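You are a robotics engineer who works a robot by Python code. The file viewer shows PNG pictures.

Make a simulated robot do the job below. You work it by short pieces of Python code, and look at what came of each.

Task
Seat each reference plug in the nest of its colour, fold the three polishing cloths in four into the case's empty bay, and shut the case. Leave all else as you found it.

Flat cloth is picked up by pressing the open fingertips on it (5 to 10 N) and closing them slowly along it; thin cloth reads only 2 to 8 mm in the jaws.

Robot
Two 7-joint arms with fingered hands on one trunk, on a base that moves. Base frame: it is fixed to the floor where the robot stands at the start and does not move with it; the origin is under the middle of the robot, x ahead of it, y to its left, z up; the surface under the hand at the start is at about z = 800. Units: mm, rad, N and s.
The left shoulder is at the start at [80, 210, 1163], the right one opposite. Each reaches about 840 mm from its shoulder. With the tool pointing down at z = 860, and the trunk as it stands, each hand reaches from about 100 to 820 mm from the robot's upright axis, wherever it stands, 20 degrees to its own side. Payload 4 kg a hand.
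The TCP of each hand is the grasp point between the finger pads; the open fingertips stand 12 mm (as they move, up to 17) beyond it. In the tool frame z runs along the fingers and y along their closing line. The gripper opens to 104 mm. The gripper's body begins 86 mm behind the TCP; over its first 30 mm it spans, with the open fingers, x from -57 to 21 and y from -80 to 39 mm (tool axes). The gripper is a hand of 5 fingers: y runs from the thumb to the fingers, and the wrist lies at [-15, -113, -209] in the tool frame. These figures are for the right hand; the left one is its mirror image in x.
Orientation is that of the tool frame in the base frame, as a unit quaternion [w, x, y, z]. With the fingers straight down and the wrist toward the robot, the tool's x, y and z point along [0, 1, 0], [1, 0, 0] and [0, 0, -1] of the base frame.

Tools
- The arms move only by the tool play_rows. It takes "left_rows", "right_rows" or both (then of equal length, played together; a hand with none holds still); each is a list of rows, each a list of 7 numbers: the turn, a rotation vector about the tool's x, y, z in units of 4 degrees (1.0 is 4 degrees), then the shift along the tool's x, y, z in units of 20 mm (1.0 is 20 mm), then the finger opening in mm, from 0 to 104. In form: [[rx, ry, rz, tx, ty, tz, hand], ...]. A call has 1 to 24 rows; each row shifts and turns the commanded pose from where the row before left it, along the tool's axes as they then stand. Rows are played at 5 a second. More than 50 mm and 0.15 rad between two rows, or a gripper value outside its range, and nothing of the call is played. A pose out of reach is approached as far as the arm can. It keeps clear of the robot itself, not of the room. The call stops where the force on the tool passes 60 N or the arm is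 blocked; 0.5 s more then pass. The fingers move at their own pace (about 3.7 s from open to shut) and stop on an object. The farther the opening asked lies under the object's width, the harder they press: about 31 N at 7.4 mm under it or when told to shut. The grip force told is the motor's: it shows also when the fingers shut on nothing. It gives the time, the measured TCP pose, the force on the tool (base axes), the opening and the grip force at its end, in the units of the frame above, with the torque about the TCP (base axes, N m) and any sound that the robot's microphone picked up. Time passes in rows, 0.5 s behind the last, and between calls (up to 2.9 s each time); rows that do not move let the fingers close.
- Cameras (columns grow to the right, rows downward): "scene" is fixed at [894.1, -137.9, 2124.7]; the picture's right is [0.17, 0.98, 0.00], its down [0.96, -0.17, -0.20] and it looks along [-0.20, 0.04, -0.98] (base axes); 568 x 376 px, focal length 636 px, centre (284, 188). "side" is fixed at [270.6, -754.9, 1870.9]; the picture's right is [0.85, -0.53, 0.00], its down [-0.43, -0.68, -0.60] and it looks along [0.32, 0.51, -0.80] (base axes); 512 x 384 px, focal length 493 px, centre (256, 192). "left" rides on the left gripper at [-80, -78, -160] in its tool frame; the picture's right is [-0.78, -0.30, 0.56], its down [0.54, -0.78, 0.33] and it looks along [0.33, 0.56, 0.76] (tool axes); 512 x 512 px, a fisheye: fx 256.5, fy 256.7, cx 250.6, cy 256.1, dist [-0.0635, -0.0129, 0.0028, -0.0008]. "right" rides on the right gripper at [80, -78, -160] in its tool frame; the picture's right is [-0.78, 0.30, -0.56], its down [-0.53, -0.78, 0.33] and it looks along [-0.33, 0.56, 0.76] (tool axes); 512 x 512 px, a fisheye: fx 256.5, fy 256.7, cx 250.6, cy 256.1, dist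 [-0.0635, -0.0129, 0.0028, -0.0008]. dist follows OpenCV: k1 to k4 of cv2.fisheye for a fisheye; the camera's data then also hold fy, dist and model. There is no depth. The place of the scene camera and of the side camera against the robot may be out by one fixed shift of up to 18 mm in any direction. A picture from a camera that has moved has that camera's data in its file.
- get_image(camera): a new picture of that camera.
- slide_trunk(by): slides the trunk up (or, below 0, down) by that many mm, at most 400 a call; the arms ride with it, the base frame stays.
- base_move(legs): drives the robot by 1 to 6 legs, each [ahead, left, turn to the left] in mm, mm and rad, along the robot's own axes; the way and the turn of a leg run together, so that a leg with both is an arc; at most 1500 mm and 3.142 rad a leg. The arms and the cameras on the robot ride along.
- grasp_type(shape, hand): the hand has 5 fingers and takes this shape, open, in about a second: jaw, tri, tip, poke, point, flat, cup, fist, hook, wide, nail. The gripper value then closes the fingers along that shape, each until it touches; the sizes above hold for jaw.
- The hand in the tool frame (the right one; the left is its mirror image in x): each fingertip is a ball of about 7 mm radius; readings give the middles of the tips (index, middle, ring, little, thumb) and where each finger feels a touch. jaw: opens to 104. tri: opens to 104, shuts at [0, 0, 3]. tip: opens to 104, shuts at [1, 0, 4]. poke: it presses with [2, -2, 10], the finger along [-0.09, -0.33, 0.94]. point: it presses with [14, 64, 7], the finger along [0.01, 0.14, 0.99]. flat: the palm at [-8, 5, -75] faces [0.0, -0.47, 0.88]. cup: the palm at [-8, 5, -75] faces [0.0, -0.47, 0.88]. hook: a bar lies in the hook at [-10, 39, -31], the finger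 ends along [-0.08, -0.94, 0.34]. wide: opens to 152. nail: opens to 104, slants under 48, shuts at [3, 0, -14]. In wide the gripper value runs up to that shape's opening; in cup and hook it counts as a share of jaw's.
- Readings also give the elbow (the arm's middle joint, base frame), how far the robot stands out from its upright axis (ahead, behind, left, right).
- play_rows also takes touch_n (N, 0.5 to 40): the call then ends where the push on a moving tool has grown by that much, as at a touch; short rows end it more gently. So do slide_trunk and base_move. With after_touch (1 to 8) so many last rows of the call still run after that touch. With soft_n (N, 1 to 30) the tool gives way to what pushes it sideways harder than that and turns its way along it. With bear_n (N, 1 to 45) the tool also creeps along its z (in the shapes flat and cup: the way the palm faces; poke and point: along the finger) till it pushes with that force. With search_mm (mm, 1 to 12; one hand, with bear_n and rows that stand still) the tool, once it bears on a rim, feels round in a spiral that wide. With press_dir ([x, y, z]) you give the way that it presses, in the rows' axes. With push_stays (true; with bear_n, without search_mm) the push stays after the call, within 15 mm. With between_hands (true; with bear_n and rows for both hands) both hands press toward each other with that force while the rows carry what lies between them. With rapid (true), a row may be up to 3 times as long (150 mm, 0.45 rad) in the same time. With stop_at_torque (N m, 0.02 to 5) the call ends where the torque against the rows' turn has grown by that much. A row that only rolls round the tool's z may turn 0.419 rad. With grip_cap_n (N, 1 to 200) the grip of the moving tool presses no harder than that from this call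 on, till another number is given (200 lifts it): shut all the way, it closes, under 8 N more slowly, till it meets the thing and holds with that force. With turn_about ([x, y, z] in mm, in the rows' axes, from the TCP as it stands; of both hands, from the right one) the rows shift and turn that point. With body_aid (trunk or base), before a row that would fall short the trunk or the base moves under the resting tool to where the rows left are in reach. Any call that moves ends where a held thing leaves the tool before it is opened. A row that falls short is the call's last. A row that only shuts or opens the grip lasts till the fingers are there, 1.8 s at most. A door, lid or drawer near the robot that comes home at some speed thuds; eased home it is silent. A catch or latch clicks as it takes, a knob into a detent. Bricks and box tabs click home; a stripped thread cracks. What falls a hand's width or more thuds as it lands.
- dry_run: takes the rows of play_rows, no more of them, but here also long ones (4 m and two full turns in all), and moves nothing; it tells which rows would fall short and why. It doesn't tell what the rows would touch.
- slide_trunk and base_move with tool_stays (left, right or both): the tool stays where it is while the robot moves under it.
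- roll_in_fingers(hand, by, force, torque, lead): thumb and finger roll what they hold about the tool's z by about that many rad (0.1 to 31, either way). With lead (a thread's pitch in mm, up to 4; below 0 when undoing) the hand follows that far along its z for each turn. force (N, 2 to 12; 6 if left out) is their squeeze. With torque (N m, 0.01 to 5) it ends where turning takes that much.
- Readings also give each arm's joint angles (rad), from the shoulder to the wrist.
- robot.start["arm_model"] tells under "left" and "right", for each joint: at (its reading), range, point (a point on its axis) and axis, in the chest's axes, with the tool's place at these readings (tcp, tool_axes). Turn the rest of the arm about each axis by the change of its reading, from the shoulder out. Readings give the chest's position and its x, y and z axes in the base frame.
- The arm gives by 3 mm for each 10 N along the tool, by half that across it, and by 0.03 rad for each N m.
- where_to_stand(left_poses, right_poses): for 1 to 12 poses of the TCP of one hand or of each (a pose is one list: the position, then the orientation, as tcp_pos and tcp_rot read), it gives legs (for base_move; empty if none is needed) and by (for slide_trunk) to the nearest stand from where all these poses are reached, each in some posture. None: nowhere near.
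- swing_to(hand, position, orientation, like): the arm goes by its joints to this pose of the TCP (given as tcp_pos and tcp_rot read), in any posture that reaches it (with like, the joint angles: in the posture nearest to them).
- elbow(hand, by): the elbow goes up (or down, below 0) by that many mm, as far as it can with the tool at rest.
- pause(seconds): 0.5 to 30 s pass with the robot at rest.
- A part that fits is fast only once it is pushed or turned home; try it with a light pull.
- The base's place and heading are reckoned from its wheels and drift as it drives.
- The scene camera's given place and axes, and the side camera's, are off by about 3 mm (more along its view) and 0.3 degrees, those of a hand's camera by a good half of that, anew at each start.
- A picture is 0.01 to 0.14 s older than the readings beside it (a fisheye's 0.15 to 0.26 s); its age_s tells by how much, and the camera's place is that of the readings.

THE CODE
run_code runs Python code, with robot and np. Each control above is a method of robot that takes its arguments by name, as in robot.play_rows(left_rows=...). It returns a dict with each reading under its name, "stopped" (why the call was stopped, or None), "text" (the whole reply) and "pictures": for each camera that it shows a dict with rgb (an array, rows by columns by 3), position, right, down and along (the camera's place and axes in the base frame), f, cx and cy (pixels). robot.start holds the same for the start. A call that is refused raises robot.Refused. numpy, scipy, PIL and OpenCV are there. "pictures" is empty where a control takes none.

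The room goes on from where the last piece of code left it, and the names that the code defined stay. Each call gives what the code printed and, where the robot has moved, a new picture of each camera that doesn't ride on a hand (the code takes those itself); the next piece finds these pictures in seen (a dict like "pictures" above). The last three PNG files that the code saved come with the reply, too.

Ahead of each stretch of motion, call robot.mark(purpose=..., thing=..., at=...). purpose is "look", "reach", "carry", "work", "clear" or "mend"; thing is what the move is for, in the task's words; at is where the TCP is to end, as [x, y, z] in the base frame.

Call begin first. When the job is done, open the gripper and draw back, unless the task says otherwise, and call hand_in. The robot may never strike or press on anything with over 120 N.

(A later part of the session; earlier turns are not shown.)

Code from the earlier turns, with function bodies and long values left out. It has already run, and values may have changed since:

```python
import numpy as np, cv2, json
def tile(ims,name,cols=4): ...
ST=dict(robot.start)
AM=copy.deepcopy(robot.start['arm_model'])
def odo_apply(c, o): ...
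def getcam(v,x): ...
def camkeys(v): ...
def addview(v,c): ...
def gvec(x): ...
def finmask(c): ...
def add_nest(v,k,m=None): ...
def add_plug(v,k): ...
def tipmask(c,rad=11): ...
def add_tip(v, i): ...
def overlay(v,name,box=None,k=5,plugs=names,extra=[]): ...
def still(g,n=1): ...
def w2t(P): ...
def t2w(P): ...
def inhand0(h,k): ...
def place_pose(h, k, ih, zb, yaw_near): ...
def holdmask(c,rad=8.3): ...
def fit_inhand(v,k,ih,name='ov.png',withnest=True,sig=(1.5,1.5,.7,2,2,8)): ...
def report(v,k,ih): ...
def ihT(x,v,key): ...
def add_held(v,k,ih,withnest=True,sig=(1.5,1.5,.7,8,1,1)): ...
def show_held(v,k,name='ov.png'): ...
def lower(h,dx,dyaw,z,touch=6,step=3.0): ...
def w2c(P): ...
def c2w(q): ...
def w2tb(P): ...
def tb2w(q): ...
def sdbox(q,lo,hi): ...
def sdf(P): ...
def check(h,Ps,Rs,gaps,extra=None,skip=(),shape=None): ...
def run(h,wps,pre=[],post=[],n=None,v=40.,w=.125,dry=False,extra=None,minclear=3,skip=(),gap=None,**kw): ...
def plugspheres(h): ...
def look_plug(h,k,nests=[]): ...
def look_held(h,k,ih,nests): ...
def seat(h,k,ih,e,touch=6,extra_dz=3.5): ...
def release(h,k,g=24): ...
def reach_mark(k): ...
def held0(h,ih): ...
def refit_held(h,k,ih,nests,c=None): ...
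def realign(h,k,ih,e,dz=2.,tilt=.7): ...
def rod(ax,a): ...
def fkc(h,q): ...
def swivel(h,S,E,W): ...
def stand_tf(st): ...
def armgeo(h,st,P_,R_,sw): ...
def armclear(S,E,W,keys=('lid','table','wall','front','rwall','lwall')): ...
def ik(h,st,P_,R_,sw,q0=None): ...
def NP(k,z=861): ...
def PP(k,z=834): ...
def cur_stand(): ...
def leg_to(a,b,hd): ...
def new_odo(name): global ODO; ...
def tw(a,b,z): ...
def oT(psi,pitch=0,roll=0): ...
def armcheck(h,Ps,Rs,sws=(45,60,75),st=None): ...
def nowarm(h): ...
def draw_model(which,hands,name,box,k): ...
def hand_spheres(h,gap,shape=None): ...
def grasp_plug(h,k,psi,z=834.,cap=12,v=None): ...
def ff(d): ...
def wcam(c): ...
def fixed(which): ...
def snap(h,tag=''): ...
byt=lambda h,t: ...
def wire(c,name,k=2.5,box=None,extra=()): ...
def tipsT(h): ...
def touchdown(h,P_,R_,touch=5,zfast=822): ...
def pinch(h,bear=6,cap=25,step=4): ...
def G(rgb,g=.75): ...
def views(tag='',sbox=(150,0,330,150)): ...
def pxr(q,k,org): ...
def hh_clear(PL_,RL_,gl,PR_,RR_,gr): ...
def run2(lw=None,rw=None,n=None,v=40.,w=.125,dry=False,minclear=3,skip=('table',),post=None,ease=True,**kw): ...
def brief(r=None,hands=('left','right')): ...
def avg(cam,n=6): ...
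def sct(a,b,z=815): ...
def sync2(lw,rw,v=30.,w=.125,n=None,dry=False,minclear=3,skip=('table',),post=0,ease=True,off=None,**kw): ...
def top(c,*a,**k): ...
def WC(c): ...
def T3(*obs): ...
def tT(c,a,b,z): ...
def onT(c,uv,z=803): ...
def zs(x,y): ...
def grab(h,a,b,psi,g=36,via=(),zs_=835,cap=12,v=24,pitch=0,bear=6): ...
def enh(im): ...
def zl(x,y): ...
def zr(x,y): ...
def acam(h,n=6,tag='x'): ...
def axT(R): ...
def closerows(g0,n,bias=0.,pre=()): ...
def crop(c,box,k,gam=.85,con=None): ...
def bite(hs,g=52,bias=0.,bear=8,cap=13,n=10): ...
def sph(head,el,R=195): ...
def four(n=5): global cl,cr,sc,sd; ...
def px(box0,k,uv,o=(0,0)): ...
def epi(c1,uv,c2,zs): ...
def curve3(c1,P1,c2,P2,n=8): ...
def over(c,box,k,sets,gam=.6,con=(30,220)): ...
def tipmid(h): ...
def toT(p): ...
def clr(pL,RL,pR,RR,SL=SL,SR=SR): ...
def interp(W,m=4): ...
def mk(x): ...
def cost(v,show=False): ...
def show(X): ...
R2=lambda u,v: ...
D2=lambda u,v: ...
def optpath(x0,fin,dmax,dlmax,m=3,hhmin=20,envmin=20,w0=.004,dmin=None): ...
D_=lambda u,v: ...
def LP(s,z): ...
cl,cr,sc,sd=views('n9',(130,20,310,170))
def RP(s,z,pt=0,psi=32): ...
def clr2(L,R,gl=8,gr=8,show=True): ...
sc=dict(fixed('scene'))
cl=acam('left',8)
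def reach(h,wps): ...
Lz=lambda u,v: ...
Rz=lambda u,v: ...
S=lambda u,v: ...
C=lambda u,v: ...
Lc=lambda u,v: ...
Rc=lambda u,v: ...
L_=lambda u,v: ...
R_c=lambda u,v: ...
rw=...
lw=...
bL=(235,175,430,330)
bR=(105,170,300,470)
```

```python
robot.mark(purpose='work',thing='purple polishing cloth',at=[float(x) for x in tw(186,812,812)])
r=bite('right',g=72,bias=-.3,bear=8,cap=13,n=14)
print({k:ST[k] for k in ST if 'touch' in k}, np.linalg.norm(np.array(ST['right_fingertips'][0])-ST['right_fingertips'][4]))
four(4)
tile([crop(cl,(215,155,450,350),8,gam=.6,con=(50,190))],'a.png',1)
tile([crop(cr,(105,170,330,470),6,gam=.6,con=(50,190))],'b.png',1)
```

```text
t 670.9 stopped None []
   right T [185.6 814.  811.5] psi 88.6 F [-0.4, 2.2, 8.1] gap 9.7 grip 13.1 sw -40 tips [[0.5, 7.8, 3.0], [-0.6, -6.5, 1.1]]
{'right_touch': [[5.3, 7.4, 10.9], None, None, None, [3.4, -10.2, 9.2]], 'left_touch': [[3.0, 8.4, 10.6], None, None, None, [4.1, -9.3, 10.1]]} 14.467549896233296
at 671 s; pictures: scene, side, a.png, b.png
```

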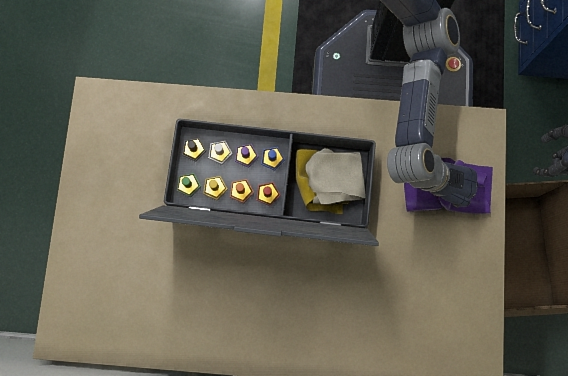

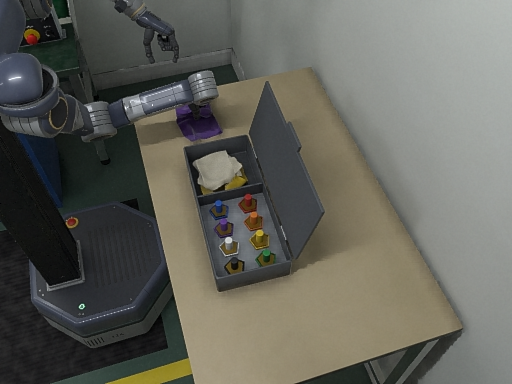

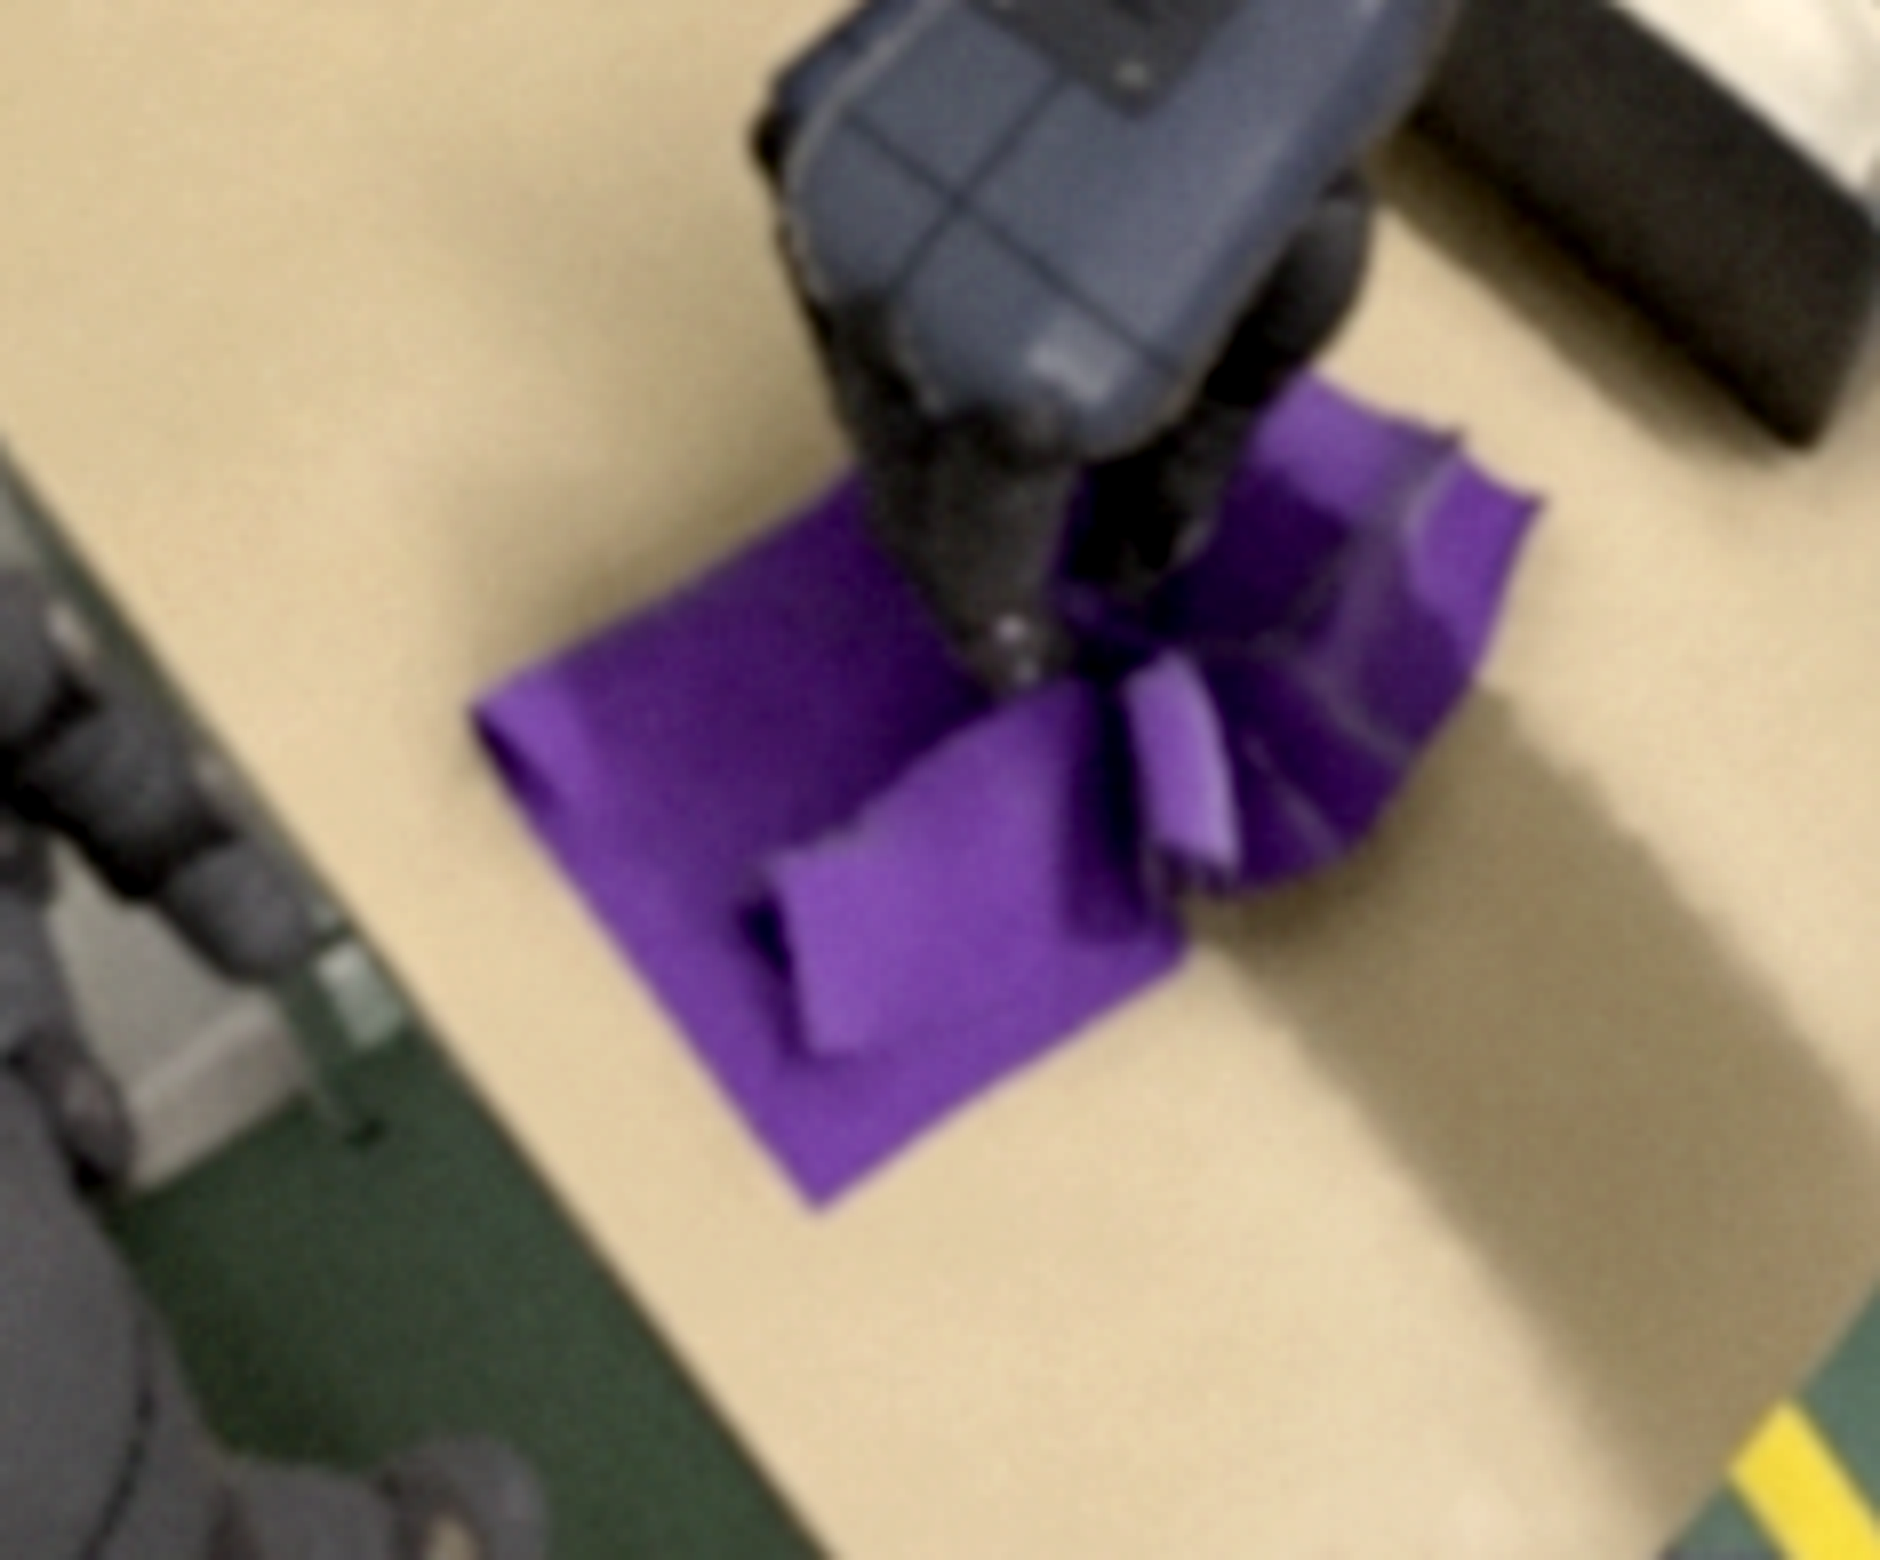

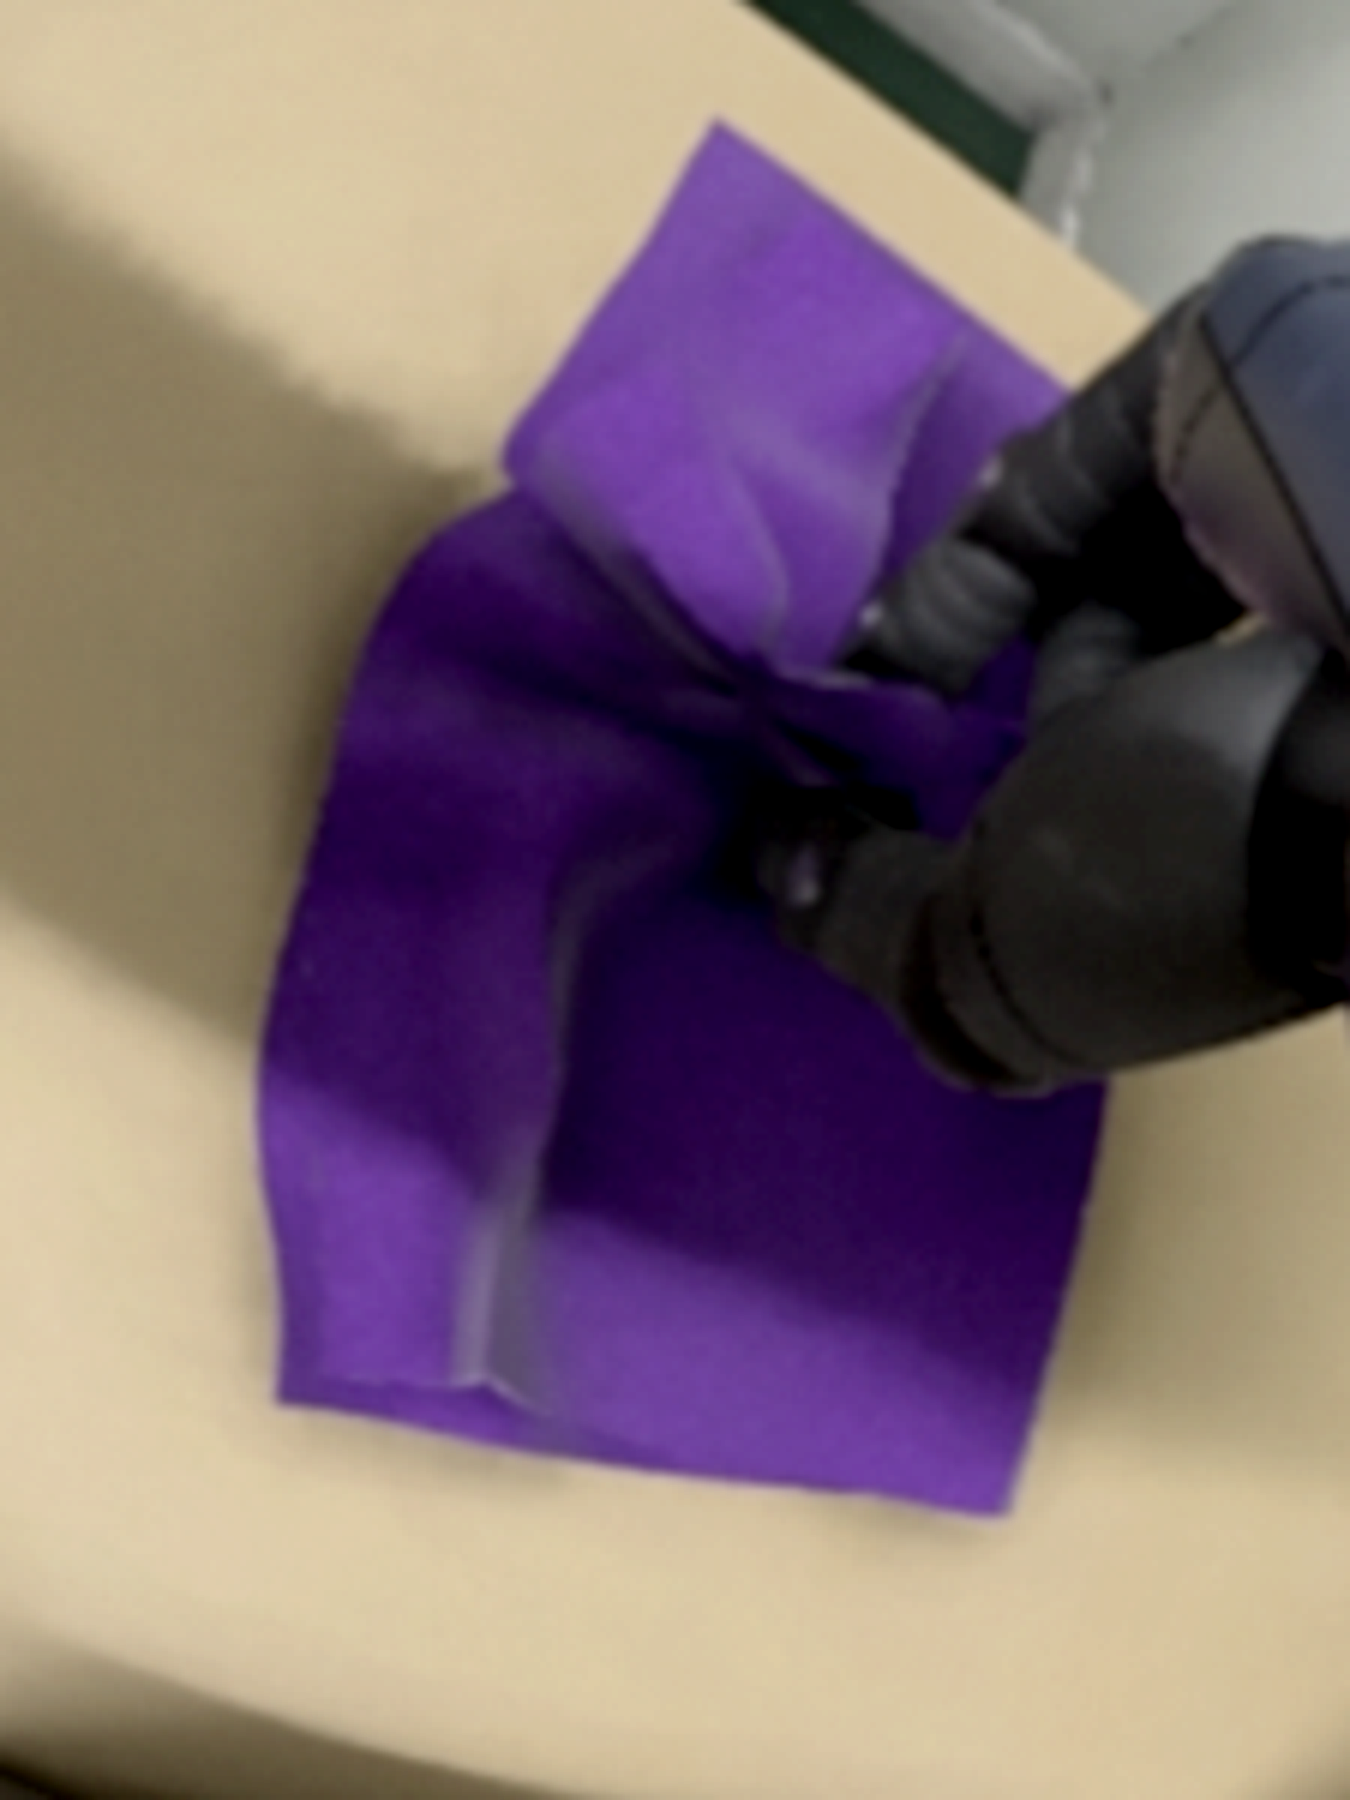

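```python
robot.mark(purpose='carry',thing='purple polishing cloth',at=[float(x) for x in tw(207,525,876)])
r=run2(rw=[(tw(186,814,835),oT(88.6,1)),(tw(186,813,868),oT(88.6,3))],v=11)
print(np.linalg.norm(np.array(ST['right_fingertips'][0])-ST['right_fingertips'][4]))
four(4)
tile([crop(cl,(215,135,450,340),8,gam=.6,con=(50,190))],'a.png',1)
tile([crop(cr,(105,190,330,470),6,gam=.6,con=(40,190))],'b.png',1)
```

```text
right clear {} arm {-55: (98.0, 'lid', 0), -40: (98.0, 'lid', 0)} Dmax 421
8 rows; hands apart (100, 2, (-3, 32, 4), (6, 24, -76)) ['every row is in reach']
t 672.8 stopped None []
   right T [186.5 811.4 865. ] psi 88.6 F [-0.8, -0.1, -0.2] gap 8.3 grip 13.7 sw -41 tips [[2.4, 8.6, 2.9], [1.4, -6.9, 2.1]]
15.55281325034156
at 673 s; pictures: scene, side, a.png, b.png
```

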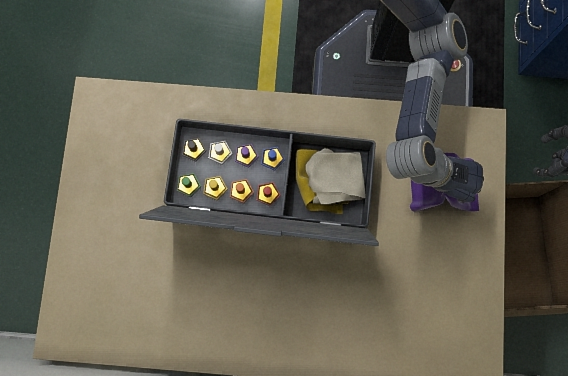

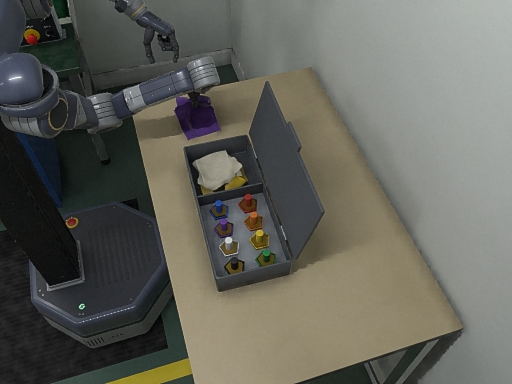

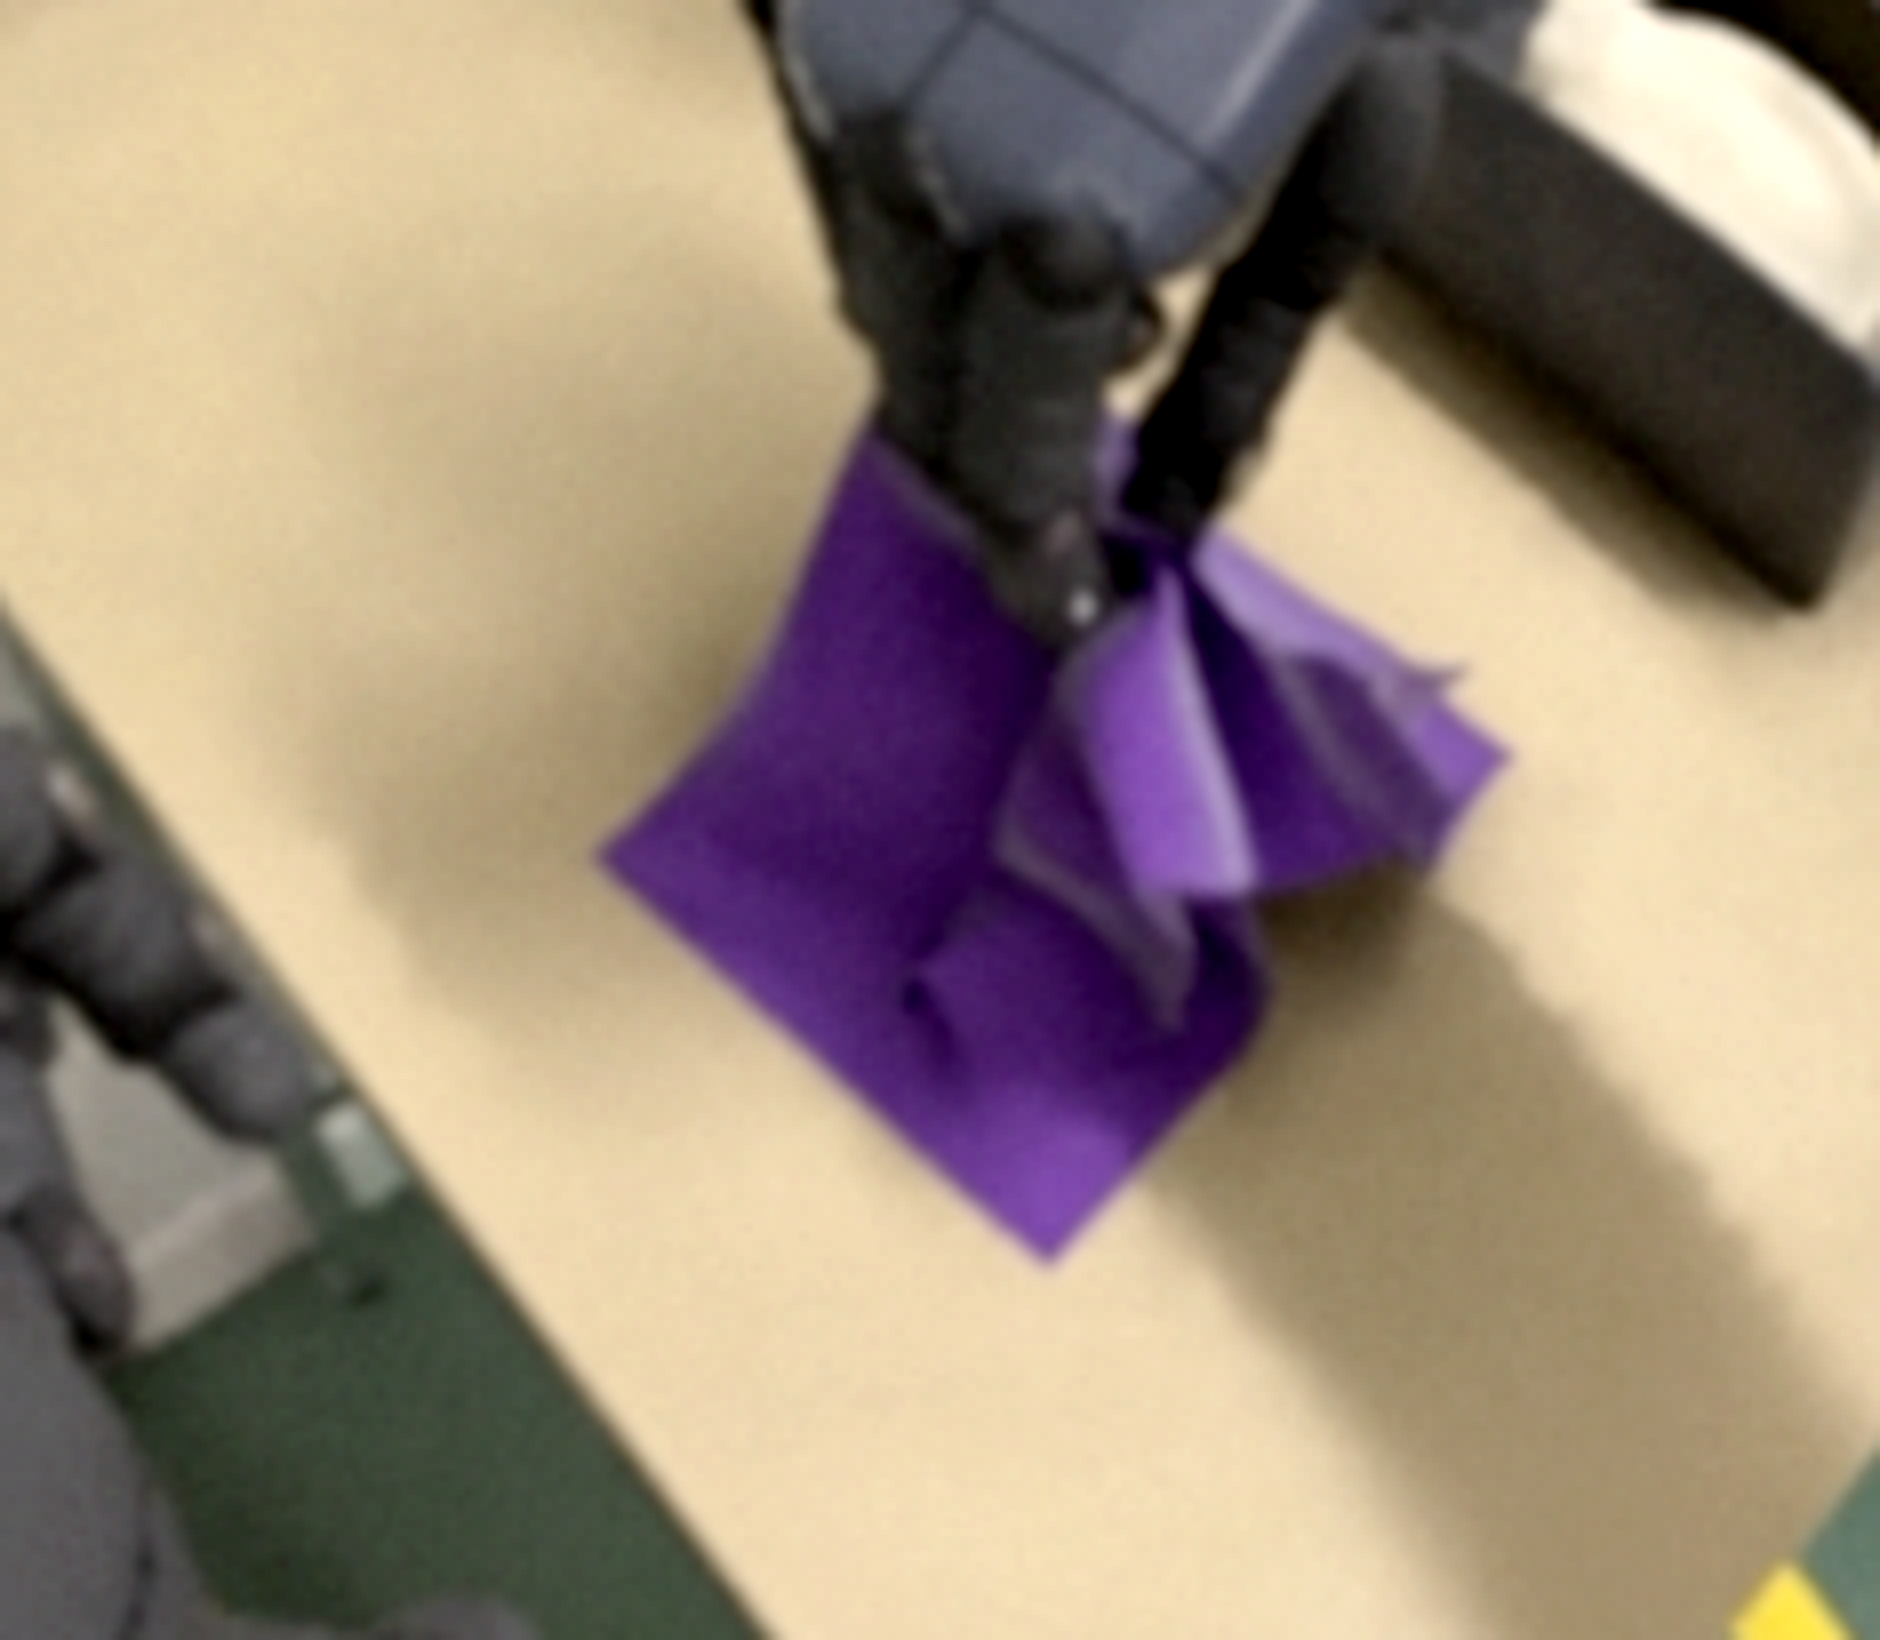

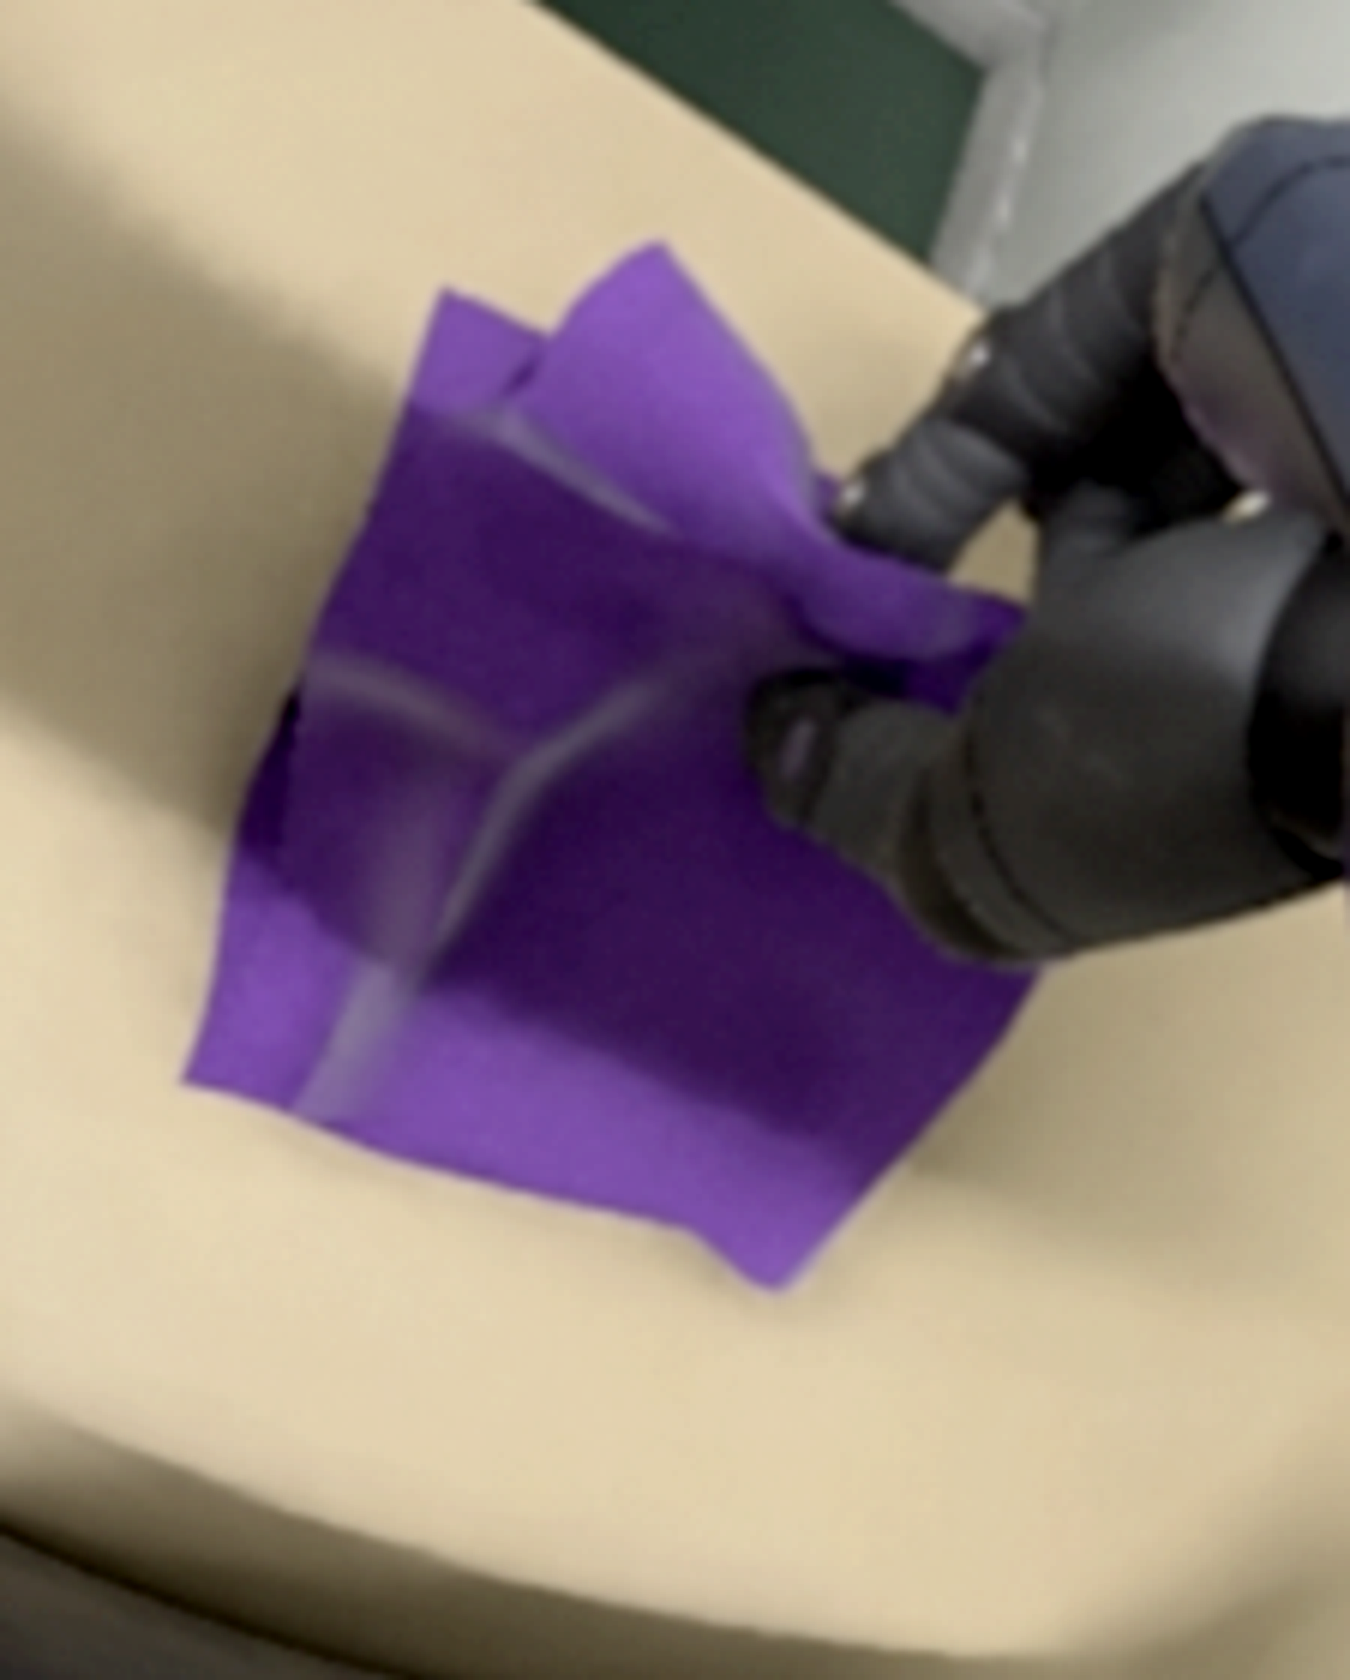

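```python
r=run2(rw=[(tw(188,809,905),oT(88.8,7)),(tw(192,800,945),oT(89,12))],v=14)
print(np.linalg.norm(np.array(ST['right_fingertips'][0])-ST['right_fingertips'][4]))
four(4)
tile([crop(cl,(250,110,450,330),8,gam=.6,con=(50,190))],'a.png',1)
tile([crop(cr,(105,190,330,470),6,gam=.6,con=(40,190))],'b.png',1)
tile([crop(sd,(150,50,250,160),8,gam=.7),crop(sc,(380,130,520,240),7,gam=.7)],'c.png',2)
```

```text
right clear {} arm {-56: (105.0, 'lid', 0), -41: (105.0, 'lid', 0)} Dmax 406
8 rows; hands apart (108, 0, (-3, 42, -10), (3, 27, -52)) ['every row is in reach']
t 674.9 stopped None []
   right T [191.9 800.5 945.1] psi 89.0 F [-1.1, 0.1, 1.2] gap 7.2 grip 13.0 sw -15 tips [[2.3, 8.1, 3.4], [1.4, -6.9, 2.1]]
15.083103128998356
at 676 s; pictures: scene, side, a.png, b.png, c.png
```

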